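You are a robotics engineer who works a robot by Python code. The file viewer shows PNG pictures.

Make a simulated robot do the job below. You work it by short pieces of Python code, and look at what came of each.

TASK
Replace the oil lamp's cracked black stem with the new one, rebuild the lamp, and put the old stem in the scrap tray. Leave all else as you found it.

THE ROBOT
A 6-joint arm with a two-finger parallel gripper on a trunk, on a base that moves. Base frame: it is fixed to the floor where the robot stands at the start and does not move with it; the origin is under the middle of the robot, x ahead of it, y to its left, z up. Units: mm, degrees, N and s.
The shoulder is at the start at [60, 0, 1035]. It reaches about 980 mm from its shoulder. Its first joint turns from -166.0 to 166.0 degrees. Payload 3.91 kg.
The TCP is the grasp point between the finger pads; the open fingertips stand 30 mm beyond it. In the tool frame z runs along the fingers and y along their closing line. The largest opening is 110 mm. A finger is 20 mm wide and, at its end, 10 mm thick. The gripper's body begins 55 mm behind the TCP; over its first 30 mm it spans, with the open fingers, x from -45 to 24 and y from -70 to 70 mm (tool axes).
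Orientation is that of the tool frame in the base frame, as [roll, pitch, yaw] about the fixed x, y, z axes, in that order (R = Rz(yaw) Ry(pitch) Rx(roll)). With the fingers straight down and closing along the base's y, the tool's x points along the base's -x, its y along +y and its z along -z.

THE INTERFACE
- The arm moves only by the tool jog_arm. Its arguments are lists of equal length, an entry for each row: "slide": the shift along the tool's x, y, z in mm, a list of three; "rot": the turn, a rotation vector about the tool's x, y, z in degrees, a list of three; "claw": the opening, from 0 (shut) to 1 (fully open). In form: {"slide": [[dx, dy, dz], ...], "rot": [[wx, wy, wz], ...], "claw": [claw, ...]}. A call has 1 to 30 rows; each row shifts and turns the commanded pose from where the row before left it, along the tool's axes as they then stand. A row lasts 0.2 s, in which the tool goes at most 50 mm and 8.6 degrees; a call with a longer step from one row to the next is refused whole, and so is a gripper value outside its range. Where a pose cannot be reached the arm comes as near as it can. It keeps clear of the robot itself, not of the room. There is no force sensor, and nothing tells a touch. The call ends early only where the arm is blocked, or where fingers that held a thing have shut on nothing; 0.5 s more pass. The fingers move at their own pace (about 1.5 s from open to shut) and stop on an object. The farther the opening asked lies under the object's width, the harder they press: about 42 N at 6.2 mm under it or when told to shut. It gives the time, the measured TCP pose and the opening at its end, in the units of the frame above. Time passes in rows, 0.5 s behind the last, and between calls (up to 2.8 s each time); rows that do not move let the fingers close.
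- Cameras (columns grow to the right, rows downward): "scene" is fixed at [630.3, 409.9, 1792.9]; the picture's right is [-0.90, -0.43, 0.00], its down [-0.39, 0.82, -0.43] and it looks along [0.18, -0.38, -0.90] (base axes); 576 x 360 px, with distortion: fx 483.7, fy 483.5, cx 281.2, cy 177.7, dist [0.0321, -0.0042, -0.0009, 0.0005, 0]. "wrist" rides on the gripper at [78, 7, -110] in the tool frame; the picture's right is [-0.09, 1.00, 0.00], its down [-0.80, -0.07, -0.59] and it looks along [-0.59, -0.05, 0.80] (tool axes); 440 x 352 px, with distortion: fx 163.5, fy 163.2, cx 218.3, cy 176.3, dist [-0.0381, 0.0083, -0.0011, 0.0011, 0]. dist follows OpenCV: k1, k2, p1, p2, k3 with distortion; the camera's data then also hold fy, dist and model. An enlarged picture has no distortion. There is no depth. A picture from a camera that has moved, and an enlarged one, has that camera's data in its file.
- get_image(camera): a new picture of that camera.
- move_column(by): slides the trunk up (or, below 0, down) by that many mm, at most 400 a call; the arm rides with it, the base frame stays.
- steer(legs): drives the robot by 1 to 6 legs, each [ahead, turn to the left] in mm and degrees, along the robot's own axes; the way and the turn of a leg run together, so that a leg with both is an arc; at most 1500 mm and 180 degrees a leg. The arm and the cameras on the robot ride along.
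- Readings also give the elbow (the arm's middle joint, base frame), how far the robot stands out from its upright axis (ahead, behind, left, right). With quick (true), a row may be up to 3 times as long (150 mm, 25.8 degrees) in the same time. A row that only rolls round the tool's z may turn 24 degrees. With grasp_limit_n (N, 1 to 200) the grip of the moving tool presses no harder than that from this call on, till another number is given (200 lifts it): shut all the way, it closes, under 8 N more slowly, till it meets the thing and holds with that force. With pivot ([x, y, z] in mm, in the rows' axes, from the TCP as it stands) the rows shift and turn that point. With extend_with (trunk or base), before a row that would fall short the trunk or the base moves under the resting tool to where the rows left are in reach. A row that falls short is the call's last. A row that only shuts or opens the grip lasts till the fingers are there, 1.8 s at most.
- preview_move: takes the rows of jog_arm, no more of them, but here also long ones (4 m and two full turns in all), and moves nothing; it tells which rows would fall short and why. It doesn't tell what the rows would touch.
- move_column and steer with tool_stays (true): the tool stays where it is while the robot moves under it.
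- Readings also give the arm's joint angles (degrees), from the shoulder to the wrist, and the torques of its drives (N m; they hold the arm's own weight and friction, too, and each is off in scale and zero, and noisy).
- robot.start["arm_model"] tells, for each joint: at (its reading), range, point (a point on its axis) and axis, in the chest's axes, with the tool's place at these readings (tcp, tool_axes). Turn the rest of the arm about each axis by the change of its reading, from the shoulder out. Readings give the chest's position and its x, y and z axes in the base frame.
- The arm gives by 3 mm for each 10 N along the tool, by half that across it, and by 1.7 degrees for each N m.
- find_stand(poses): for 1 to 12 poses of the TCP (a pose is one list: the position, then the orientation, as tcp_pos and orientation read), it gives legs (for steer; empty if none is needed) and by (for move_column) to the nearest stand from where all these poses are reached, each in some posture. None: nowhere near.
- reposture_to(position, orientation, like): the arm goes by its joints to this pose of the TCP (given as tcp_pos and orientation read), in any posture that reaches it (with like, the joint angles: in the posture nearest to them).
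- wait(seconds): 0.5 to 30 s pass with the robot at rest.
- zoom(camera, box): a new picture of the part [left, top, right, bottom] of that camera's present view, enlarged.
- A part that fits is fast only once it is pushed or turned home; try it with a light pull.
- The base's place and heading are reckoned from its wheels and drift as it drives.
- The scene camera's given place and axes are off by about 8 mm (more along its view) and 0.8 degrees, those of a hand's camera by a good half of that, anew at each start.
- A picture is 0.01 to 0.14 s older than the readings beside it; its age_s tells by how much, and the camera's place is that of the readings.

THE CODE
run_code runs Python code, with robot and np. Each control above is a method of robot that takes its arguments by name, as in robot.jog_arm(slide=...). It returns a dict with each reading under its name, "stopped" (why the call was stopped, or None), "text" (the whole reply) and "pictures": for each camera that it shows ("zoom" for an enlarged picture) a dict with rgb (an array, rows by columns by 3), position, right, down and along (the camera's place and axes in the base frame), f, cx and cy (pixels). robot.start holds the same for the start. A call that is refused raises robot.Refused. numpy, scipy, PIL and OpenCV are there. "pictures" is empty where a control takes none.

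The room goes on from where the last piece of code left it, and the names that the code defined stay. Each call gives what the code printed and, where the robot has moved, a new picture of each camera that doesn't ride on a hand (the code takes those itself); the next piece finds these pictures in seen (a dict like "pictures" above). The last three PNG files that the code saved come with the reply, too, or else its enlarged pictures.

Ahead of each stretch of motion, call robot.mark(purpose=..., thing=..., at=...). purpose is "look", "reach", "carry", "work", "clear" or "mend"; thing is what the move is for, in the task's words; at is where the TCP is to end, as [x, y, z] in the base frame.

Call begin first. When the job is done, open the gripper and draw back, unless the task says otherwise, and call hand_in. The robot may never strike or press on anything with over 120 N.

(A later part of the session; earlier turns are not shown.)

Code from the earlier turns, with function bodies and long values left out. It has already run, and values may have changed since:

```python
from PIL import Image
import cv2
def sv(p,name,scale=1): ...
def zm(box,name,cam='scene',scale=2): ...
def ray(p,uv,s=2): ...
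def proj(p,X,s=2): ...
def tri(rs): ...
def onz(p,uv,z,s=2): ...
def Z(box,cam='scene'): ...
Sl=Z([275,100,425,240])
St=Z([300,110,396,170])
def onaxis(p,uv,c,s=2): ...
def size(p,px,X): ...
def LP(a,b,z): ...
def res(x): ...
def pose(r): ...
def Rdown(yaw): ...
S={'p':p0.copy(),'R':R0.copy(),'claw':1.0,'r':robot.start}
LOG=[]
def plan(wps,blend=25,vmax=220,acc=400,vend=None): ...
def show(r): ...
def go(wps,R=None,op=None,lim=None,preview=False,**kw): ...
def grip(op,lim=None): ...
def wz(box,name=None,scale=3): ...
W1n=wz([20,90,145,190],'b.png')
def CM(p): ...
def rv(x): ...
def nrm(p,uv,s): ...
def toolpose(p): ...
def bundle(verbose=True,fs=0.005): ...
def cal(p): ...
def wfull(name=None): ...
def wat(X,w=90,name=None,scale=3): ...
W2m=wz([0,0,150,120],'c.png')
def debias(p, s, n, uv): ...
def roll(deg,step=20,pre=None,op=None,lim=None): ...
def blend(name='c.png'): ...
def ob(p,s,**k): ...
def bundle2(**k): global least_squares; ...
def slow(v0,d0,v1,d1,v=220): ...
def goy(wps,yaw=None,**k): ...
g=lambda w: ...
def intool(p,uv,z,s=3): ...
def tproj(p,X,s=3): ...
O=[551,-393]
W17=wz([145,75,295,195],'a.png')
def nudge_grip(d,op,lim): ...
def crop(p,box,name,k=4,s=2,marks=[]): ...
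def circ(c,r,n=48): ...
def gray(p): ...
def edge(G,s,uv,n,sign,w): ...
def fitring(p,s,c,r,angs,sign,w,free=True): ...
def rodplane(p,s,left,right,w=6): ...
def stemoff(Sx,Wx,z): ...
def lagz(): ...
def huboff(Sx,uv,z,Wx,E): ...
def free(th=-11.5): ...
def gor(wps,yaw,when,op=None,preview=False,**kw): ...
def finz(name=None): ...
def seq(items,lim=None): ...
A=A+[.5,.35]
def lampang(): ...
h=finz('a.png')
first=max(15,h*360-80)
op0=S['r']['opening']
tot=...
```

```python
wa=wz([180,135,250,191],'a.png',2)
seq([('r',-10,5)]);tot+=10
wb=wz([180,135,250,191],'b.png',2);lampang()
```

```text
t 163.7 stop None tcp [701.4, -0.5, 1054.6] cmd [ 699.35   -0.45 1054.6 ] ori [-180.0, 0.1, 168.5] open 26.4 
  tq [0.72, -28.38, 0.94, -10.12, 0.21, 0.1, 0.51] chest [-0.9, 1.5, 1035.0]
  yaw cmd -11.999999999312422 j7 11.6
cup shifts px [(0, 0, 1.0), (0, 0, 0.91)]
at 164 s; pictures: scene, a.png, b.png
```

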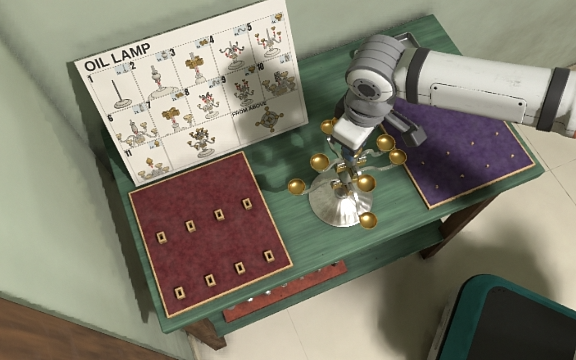

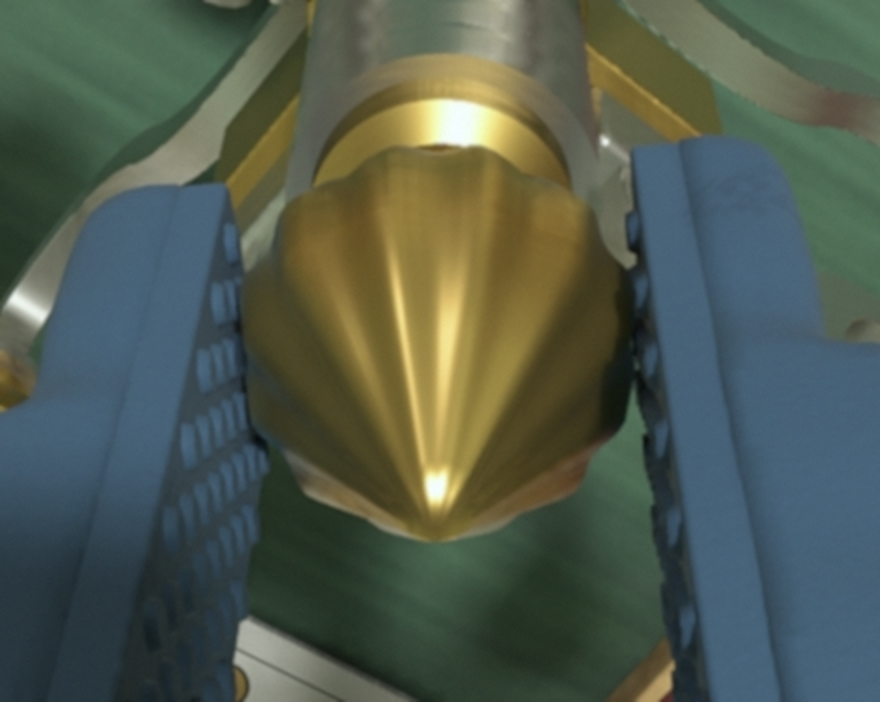

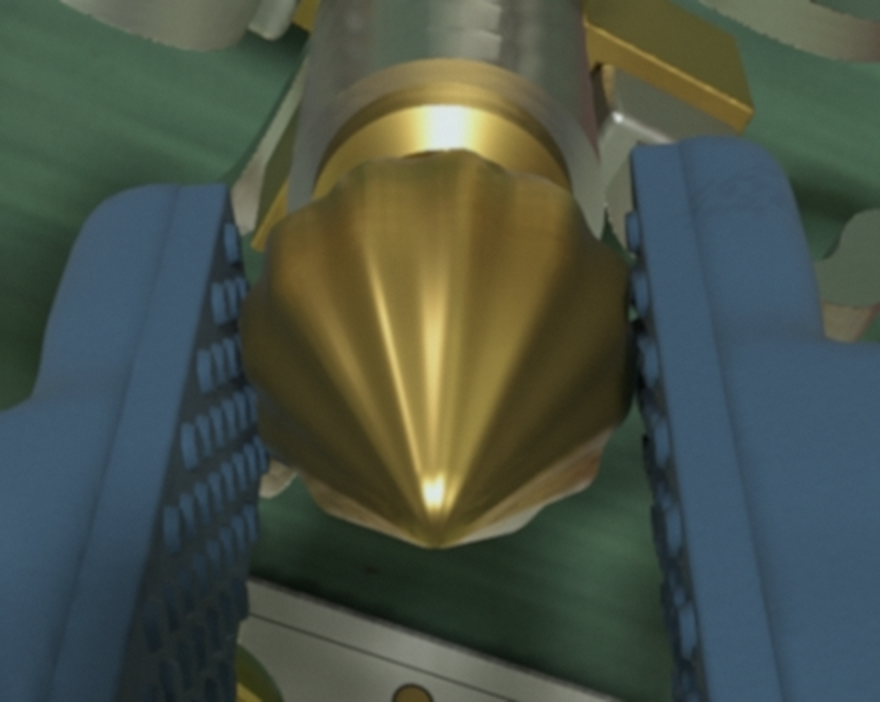

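```python
robot.mark(purpose='work',thing='finial',at=[*A,1058])
seq([('z',3.3)]);l=lagz()
assert l<-2 and S['r']['joint torques'][3]<-13
robot.mark(purpose='clear',thing='finial',at=[*A,1110])
grip(42)
robot.mark(purpose='reach',thing='old stem',at=[*O,892.7])
gor([[*A,1135],[*O,1030],[*O,892.7]],-0.7,lambda p:p[2]>930 and p[1]<-5,blend=35,vmax=slow(120,25,80,20))
W29=wz([145,75,295,195],'a.png');Sl3=zm([275,100,425,240],'b.png');finz();Str=zm([345,25,495,110],'c.png')
```

```text
t 164.1 stop None tcp [701.5, -0.5, 1054.6] cmd [ 699.35   -0.45 1057.9 ] ori [180.0, 0.0, 168.3] open 26.4 
  tq [0.84, -33.15, 1.09, -13.79, 0.28, -0.1, 0.38] chest [-0.5, 1.5, 1034.9]
  yaw cmd -11.999999999312422 j7 11.7
lag -3.2999999999999545
t 164.9 stop None tcp [701.4, 0.3, 1057.4] cmd [ 699.35   -0.45 1057.9 ] ori [-180.0, 0.1, 168.2] open 42.4 
  tq [0.5, -28.47, 1.06, -10.4, 0.02, 0.01, 0.1] chest [-0.7, 1.5, 1035.1]
rows 18 deg/row 0.9416666666093686
t 169.0 stop None tcp [552.5, -392.4, 893.2] cmd [ 551.  -393.   892.7] ori [179.9, -0.2, 179.5] open 42.4 
  tq [0.97, -30.41, 0.88, -9.01, 0.1, -0.02, -0.02] chest [-1.0, 1.5, 1035.0]
finial above first height: 0.25 (contrast 50)
at 169 s; pictures: scene, a.png, b.png, c.png
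```

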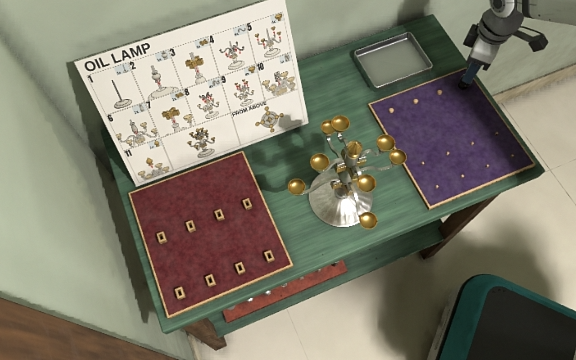

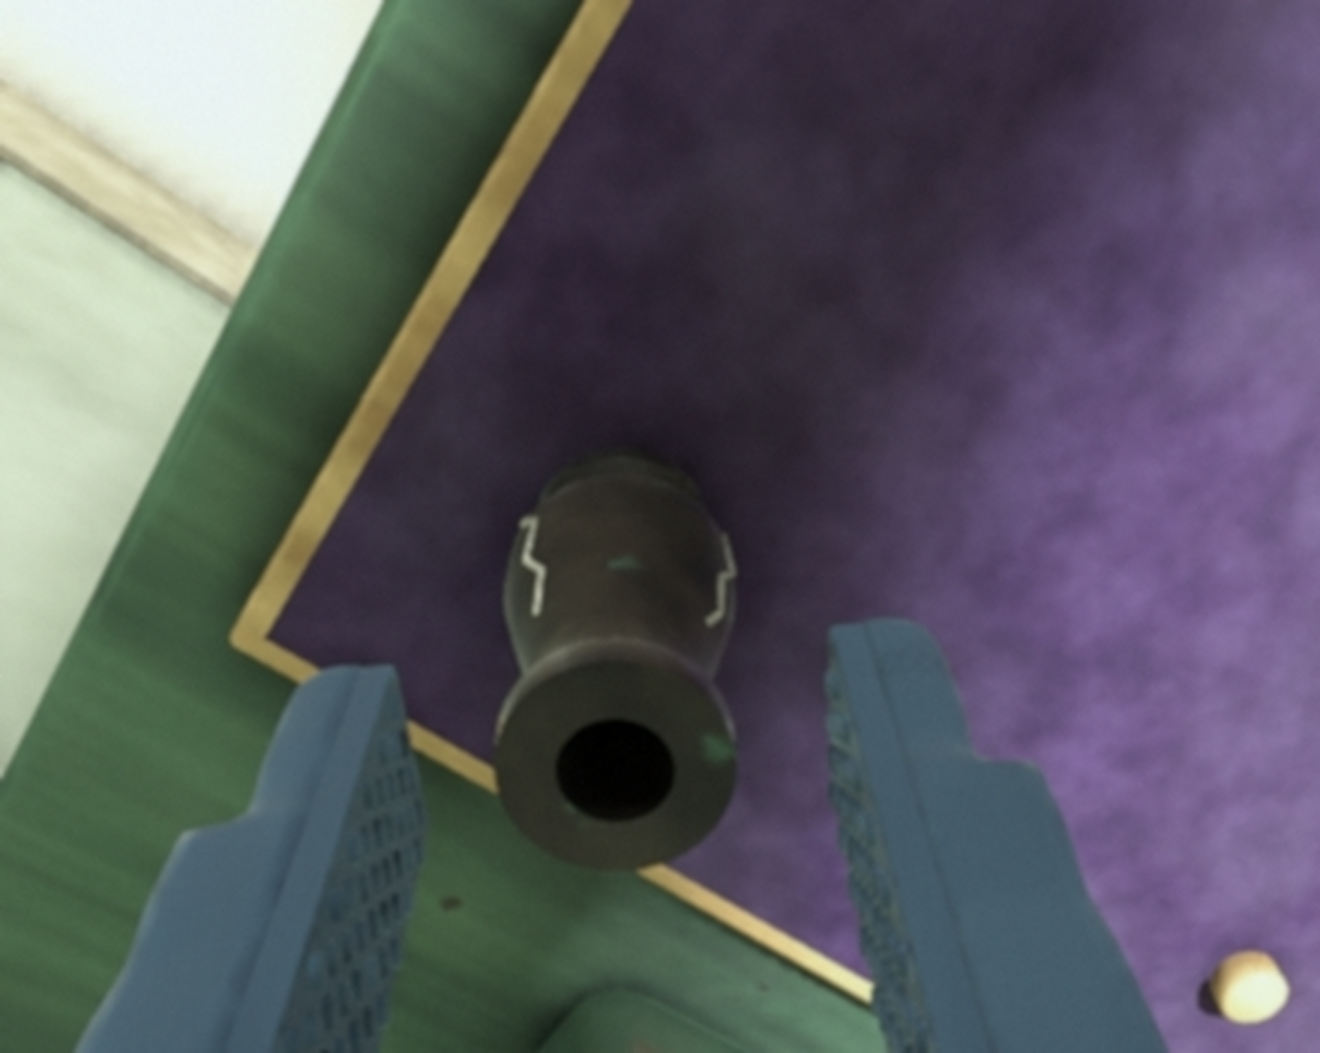

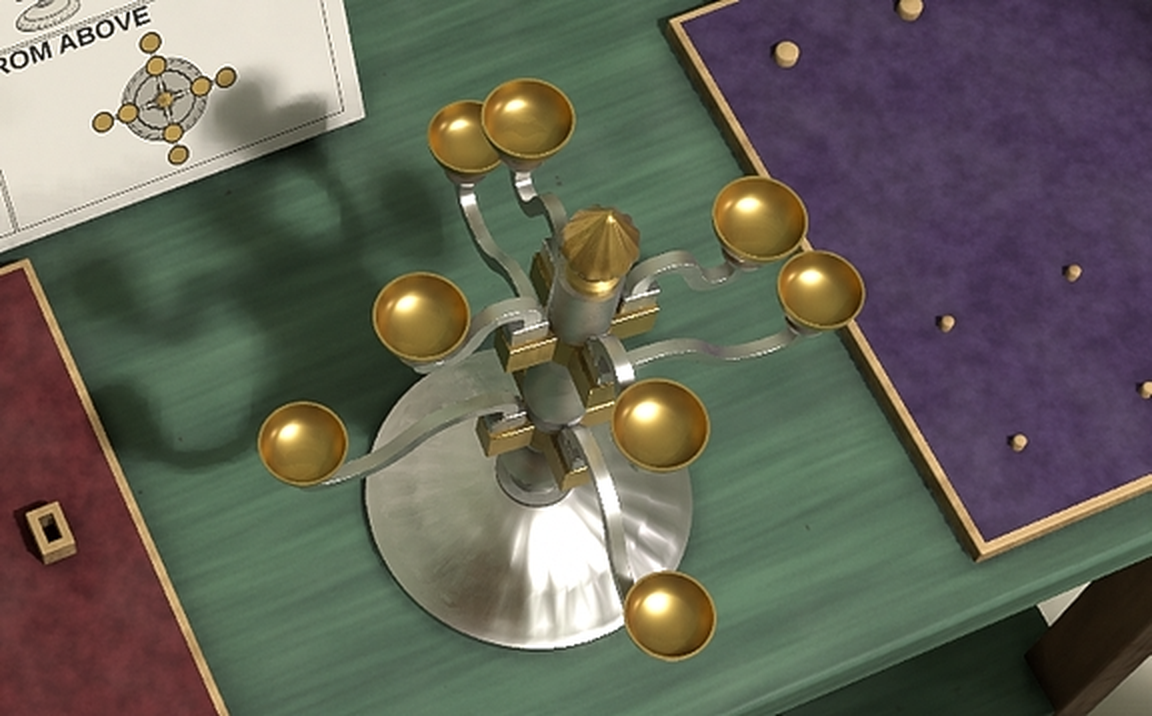

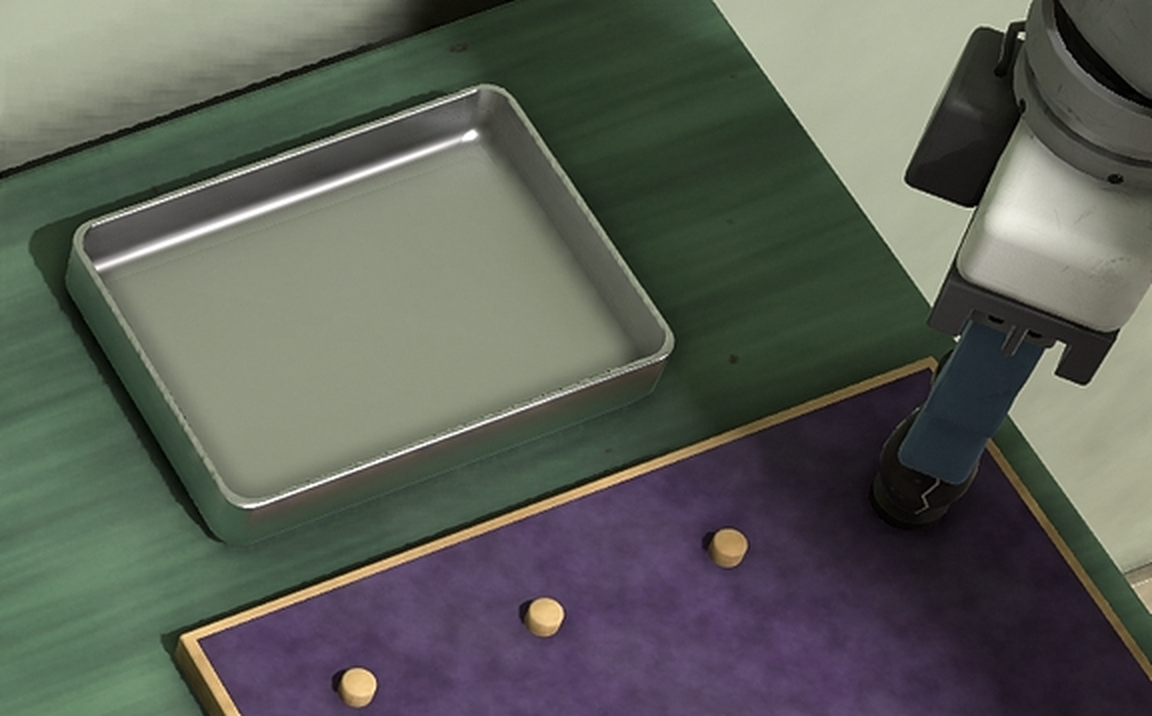

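```python
q=cal(Str)
print('table',*tri([ray(q,(733,358)),ray(cal(W29),(451,904),3),ray(cal(W17),(105,694),3),ray(cal(W2m),(196,735),3)]))
C=[tri([ray(q,a),ray(cal(W1n),b,3)]) for a,b in(((670,348),(417,513)),((240,504),(1005,773)),((79,233),(926,1010)),((494,88),(394,798)))]
for c in C:print(*c)
Tc=np.mean([c[0] for c in C],0);v=np.array([.758,-.652,0]);print(Tc,[(c[0]-Tc)@v for c in C],'back edge',(onz(q,(250,93),803)-Tc)@v)
St4=Z([300,110,396,170])
Image.fromarray(np.hstack([St['rgb'][160:358,240:420],St4['rgb'][160:358,240:420]])).resize((1440,792),Image.BICUBIC).save('a.png')
```

```text
table [ 617.25 -430.6   799.47] [0.47 0.63 0.48 0.07]
[ 636.73 -398.06  833.04] [0.7 0.7]
[ 736.96 -290.11  822.95] [0.13 0.13]
[ 822.47 -362.47  823.95] [1.14 1.14]
[ 723.19 -478.    825.18] [0.27 0.27]
[ 729.84 -382.16  826.28] [np.float64(-60.20505675073743), np.float64(-54.61733476575533), np.float64(57.38004945299736), np.float64(57.44234206349565)] back edge 102.23840437000548
at 169 s; pictures: a.png
```

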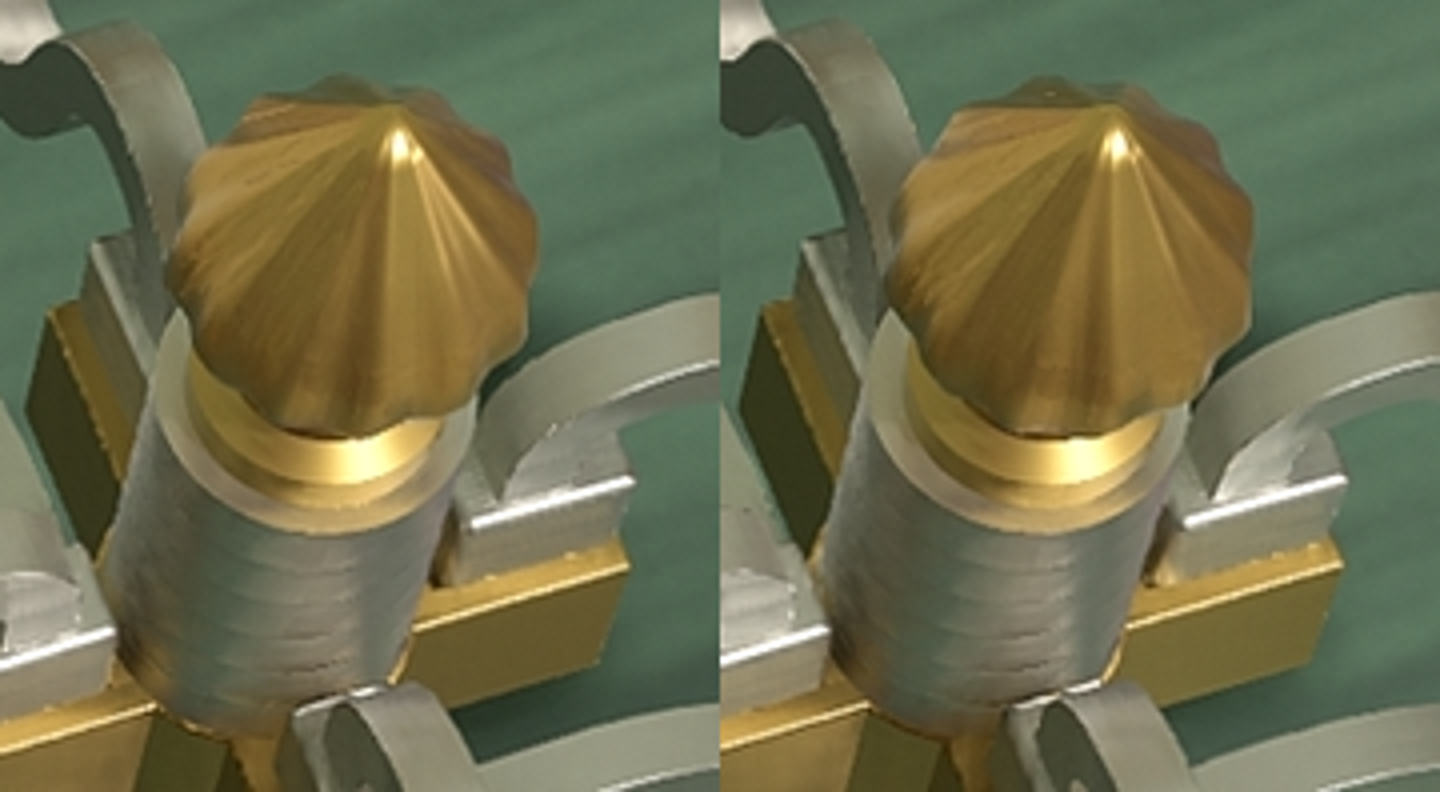

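```python
T=[716,-371]
args=dict(wps=[[*O,945],[*T,945],[*T,881.8]],yaw=-25,when=lambda p:p[2]>900,blend=28,vmax=lambda s,L: 12 if L-s<4.5 else 180)
gor(preview=True,**args)
grip(0,20)
assert 21<S['r']['opening']<26
robot.mark(purpose='carry',thing='old stem',at=[*T,882])
gor(**args);lagz()
wz([95,45,345,245],'a.png');zm([345,25,495,110],'c.png');
```

```text
rows 12 deg/row -3.4714285714285715
every row is in reach
t 170.8 stop None tcp [553.6, -392.1, 894.1] cmd [ 551.  -393.   892.7] ori [179.9, -0.3, 179.5] open 23.8 
  tq [0.27, -29.32, 1.15, -9.54, -0.01, 0.17, 0.07] chest [-0.9, 1.5, 1035.0]
rows 12 deg/row -3.4714285714285715
t 173.4 stop None tcp [717.6, -371.7, 885.9] cmd [ 716.  -371.   881.8] ori [-180.0, 0.2, 155.1] open 23.8 
  tq [0.73, -32.07, 0.93, -8.12, 0.25, -0.06, -0.06] chest [-1.1, 1.6, 1035.2]
lag 4.100000000000023
at 173 s; pictures: scene, a.png, c.png
```

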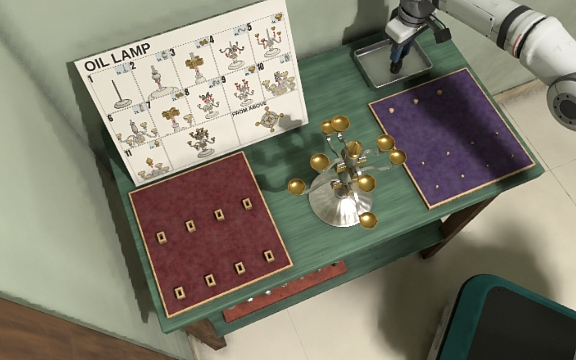

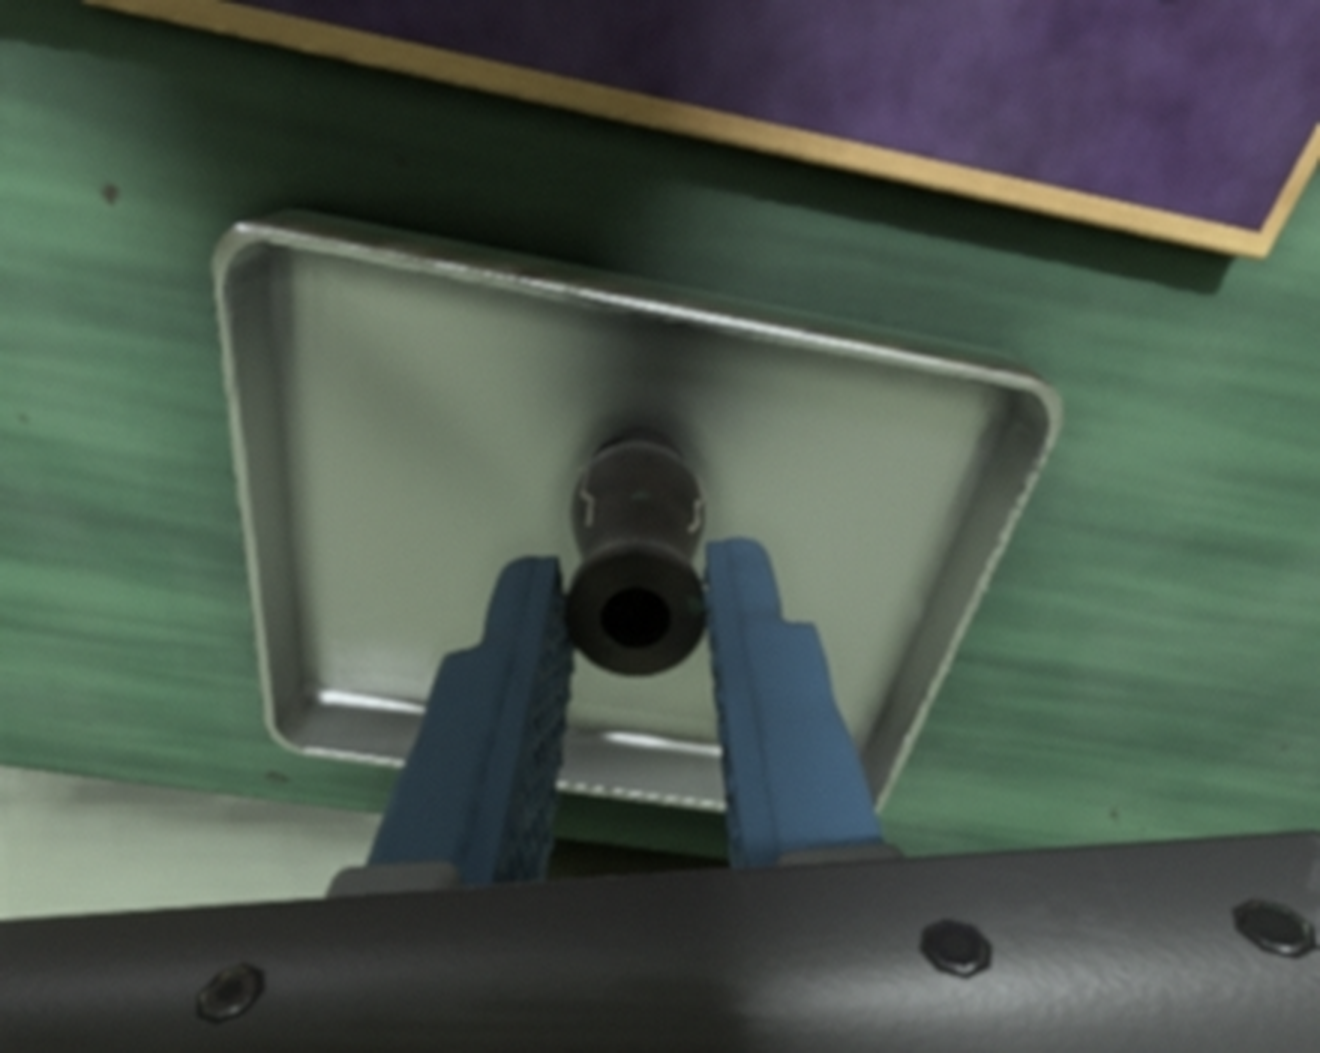

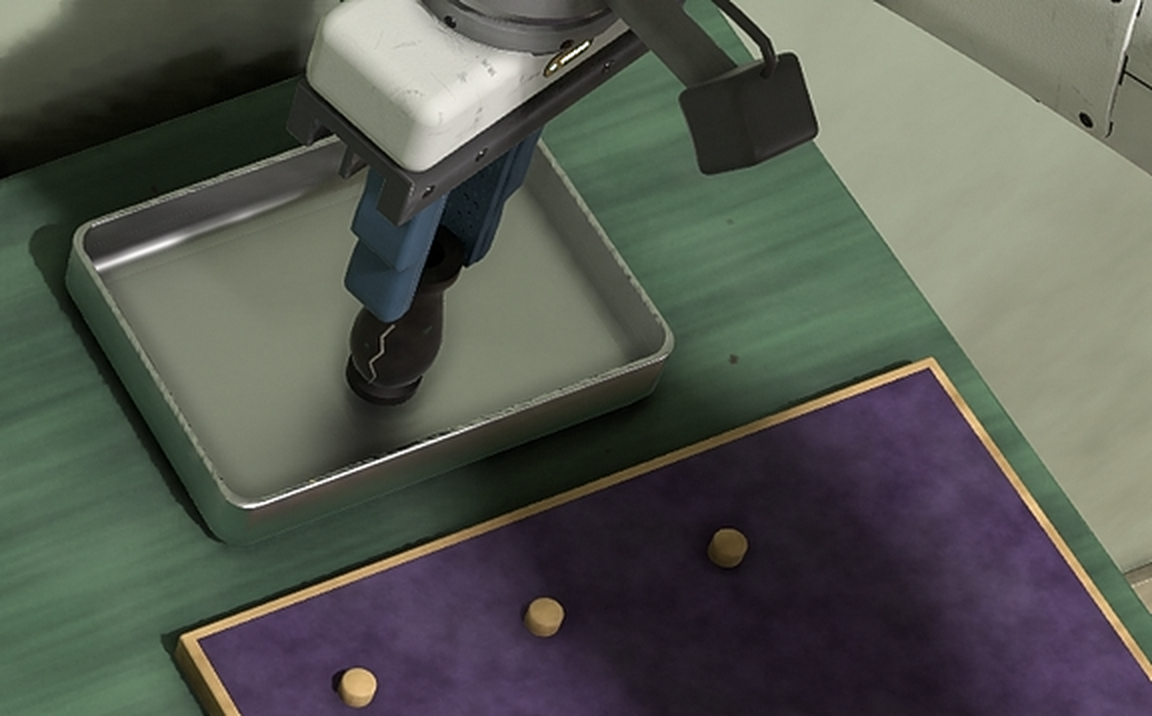

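```python
robot.mark(purpose='clear',thing='old stem',at=[560,-330,1080])
seq([('z',2),('o',50)])
gor([[*T,980],[560,-330,1080]],-25,lambda p:p[2]>915,op=110,blend=50,vmax=200)
zm([275,100,425,240],'a.png');zm([345,25,495,110],'b.png');wat([700,0,930],110,'c.png');
```

```text
t 174.3 stop None tcp [717.0, -370.9, 884.9] cmd [ 716.  -371.   883.8] ori [-180.0, 0.2, 155.1] open 50.3 
  tq [0.55, -36.09, 0.86, -10.94, 0.08, 0.13, -0.01] chest [-0.7, 1.5, 1035.0]
  yaw cmd -25 j7 -4.5
rows 10 deg/row 0.0
t 176.8 stop None tcp [561.9, -329.7, 1079.7] cmd [ 560. -330. 1080.] ori [179.9, 0.2, 155.2] open 109.5 
  tq [0.32, -27.11, 0.77, -10.14, -0.06, 0.13, 0.11] chest [-0.7, 1.4, 1035.0]
at 177 s; pictures: scene, a.png, b.png, c.png
```

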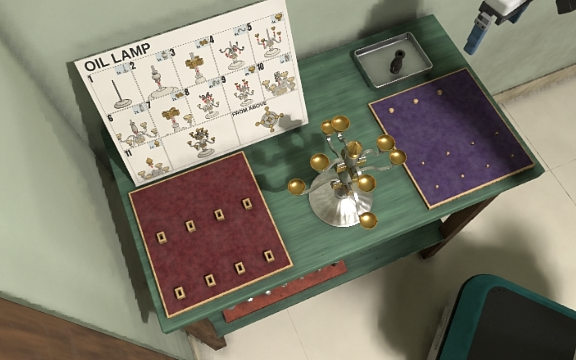

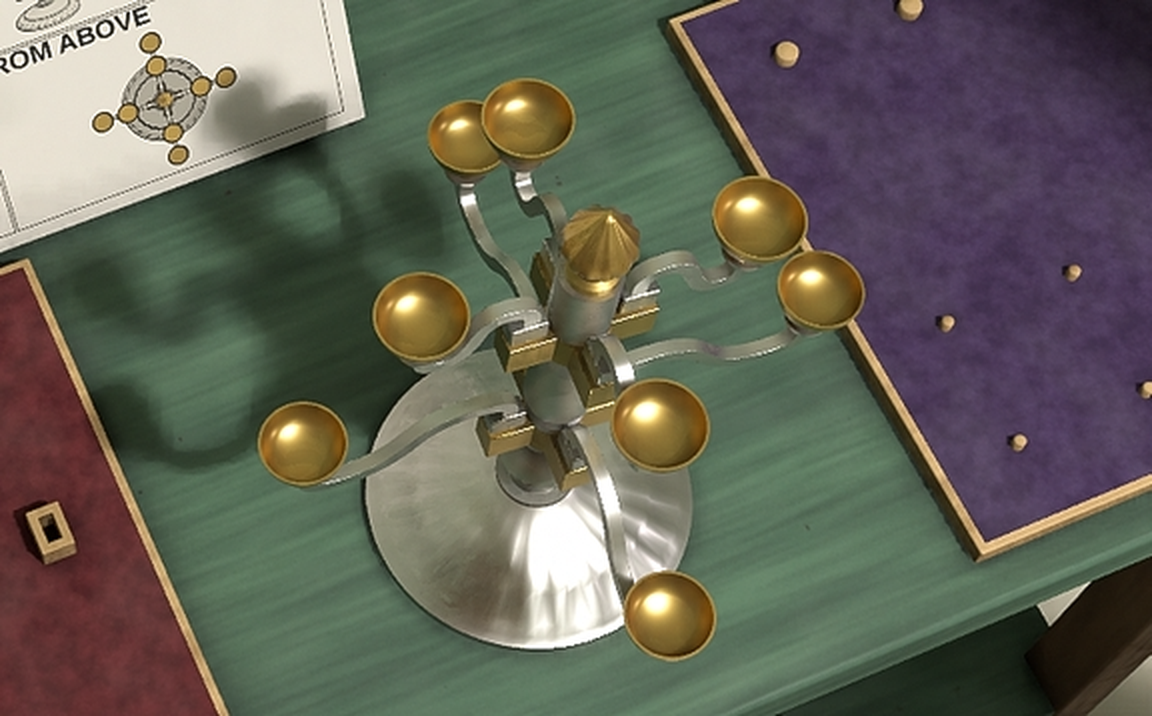

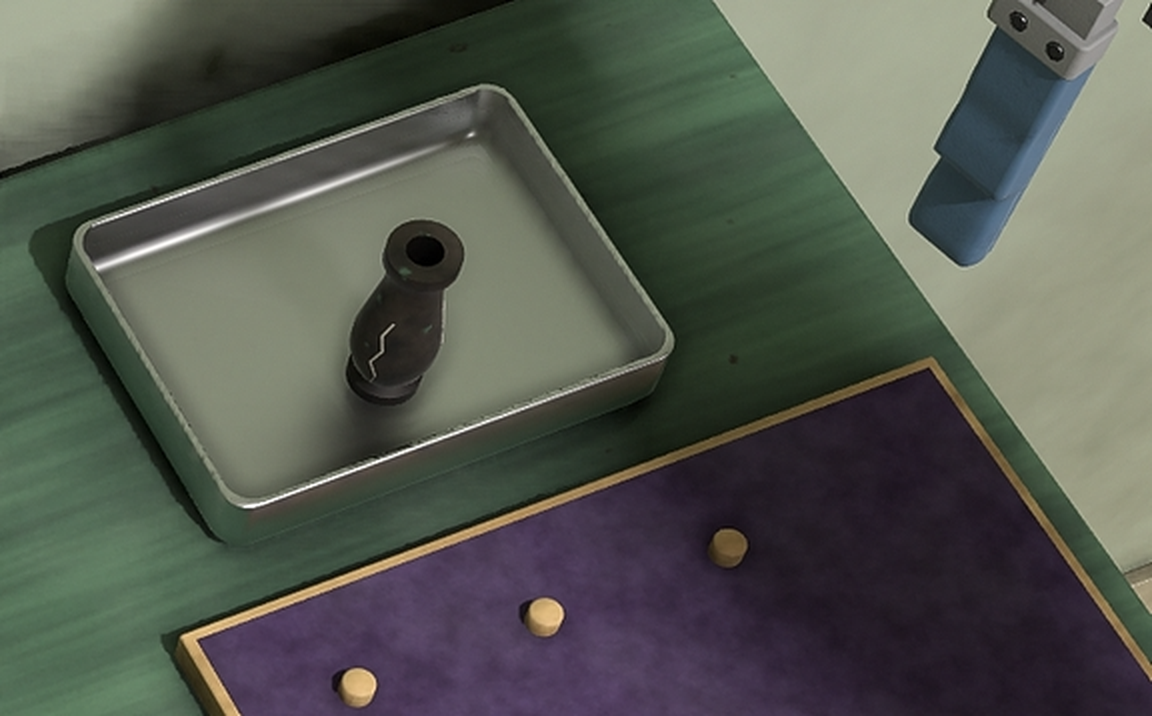

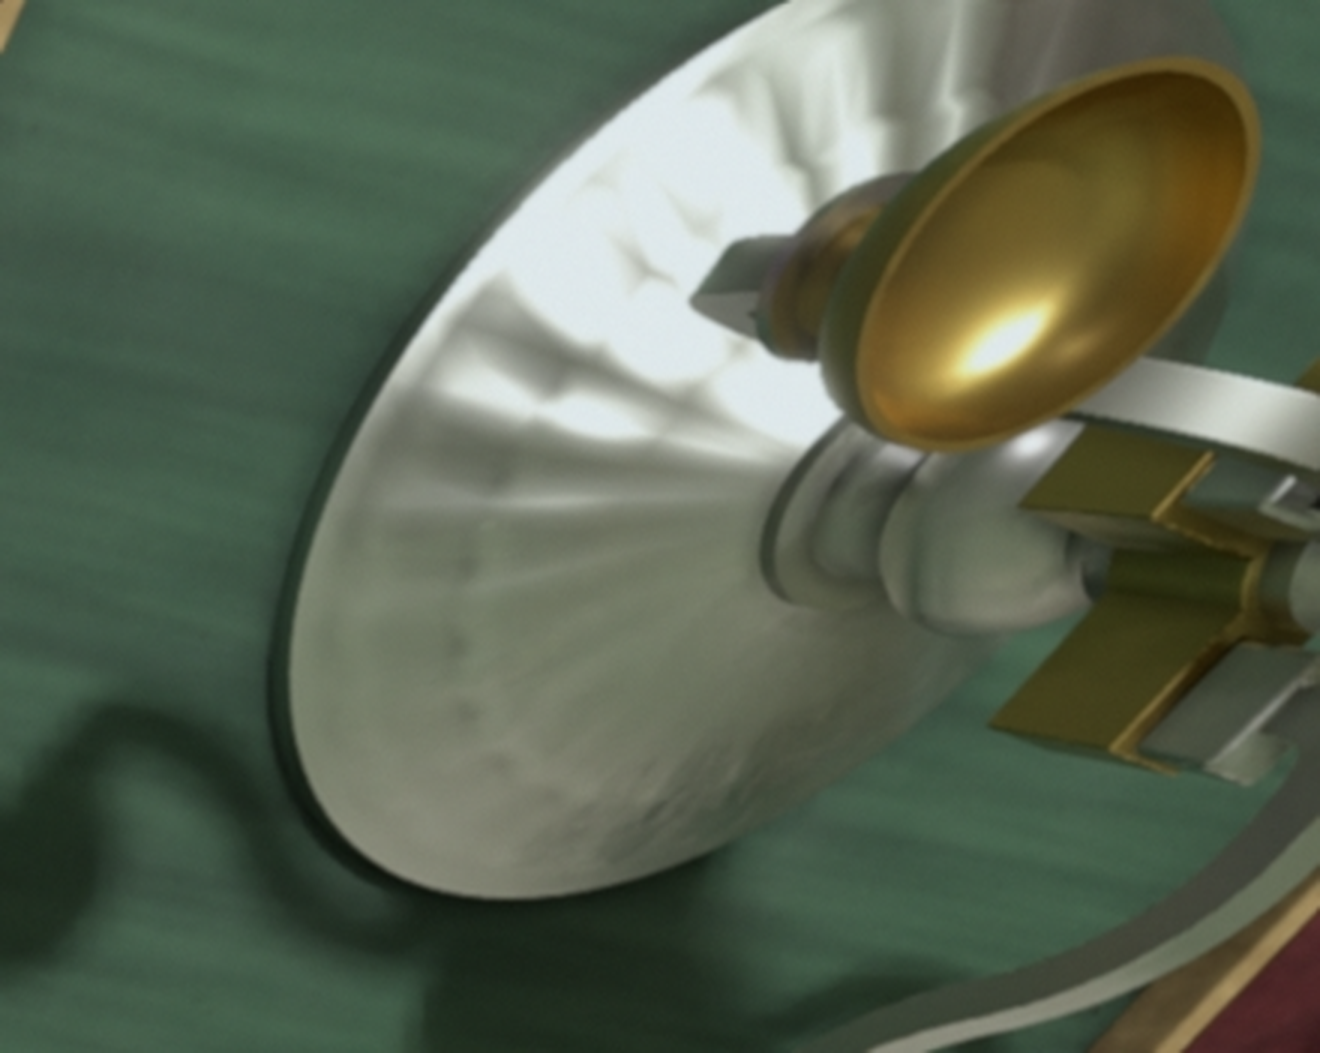

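Request:
hand_in()

```text
Handed in.
```

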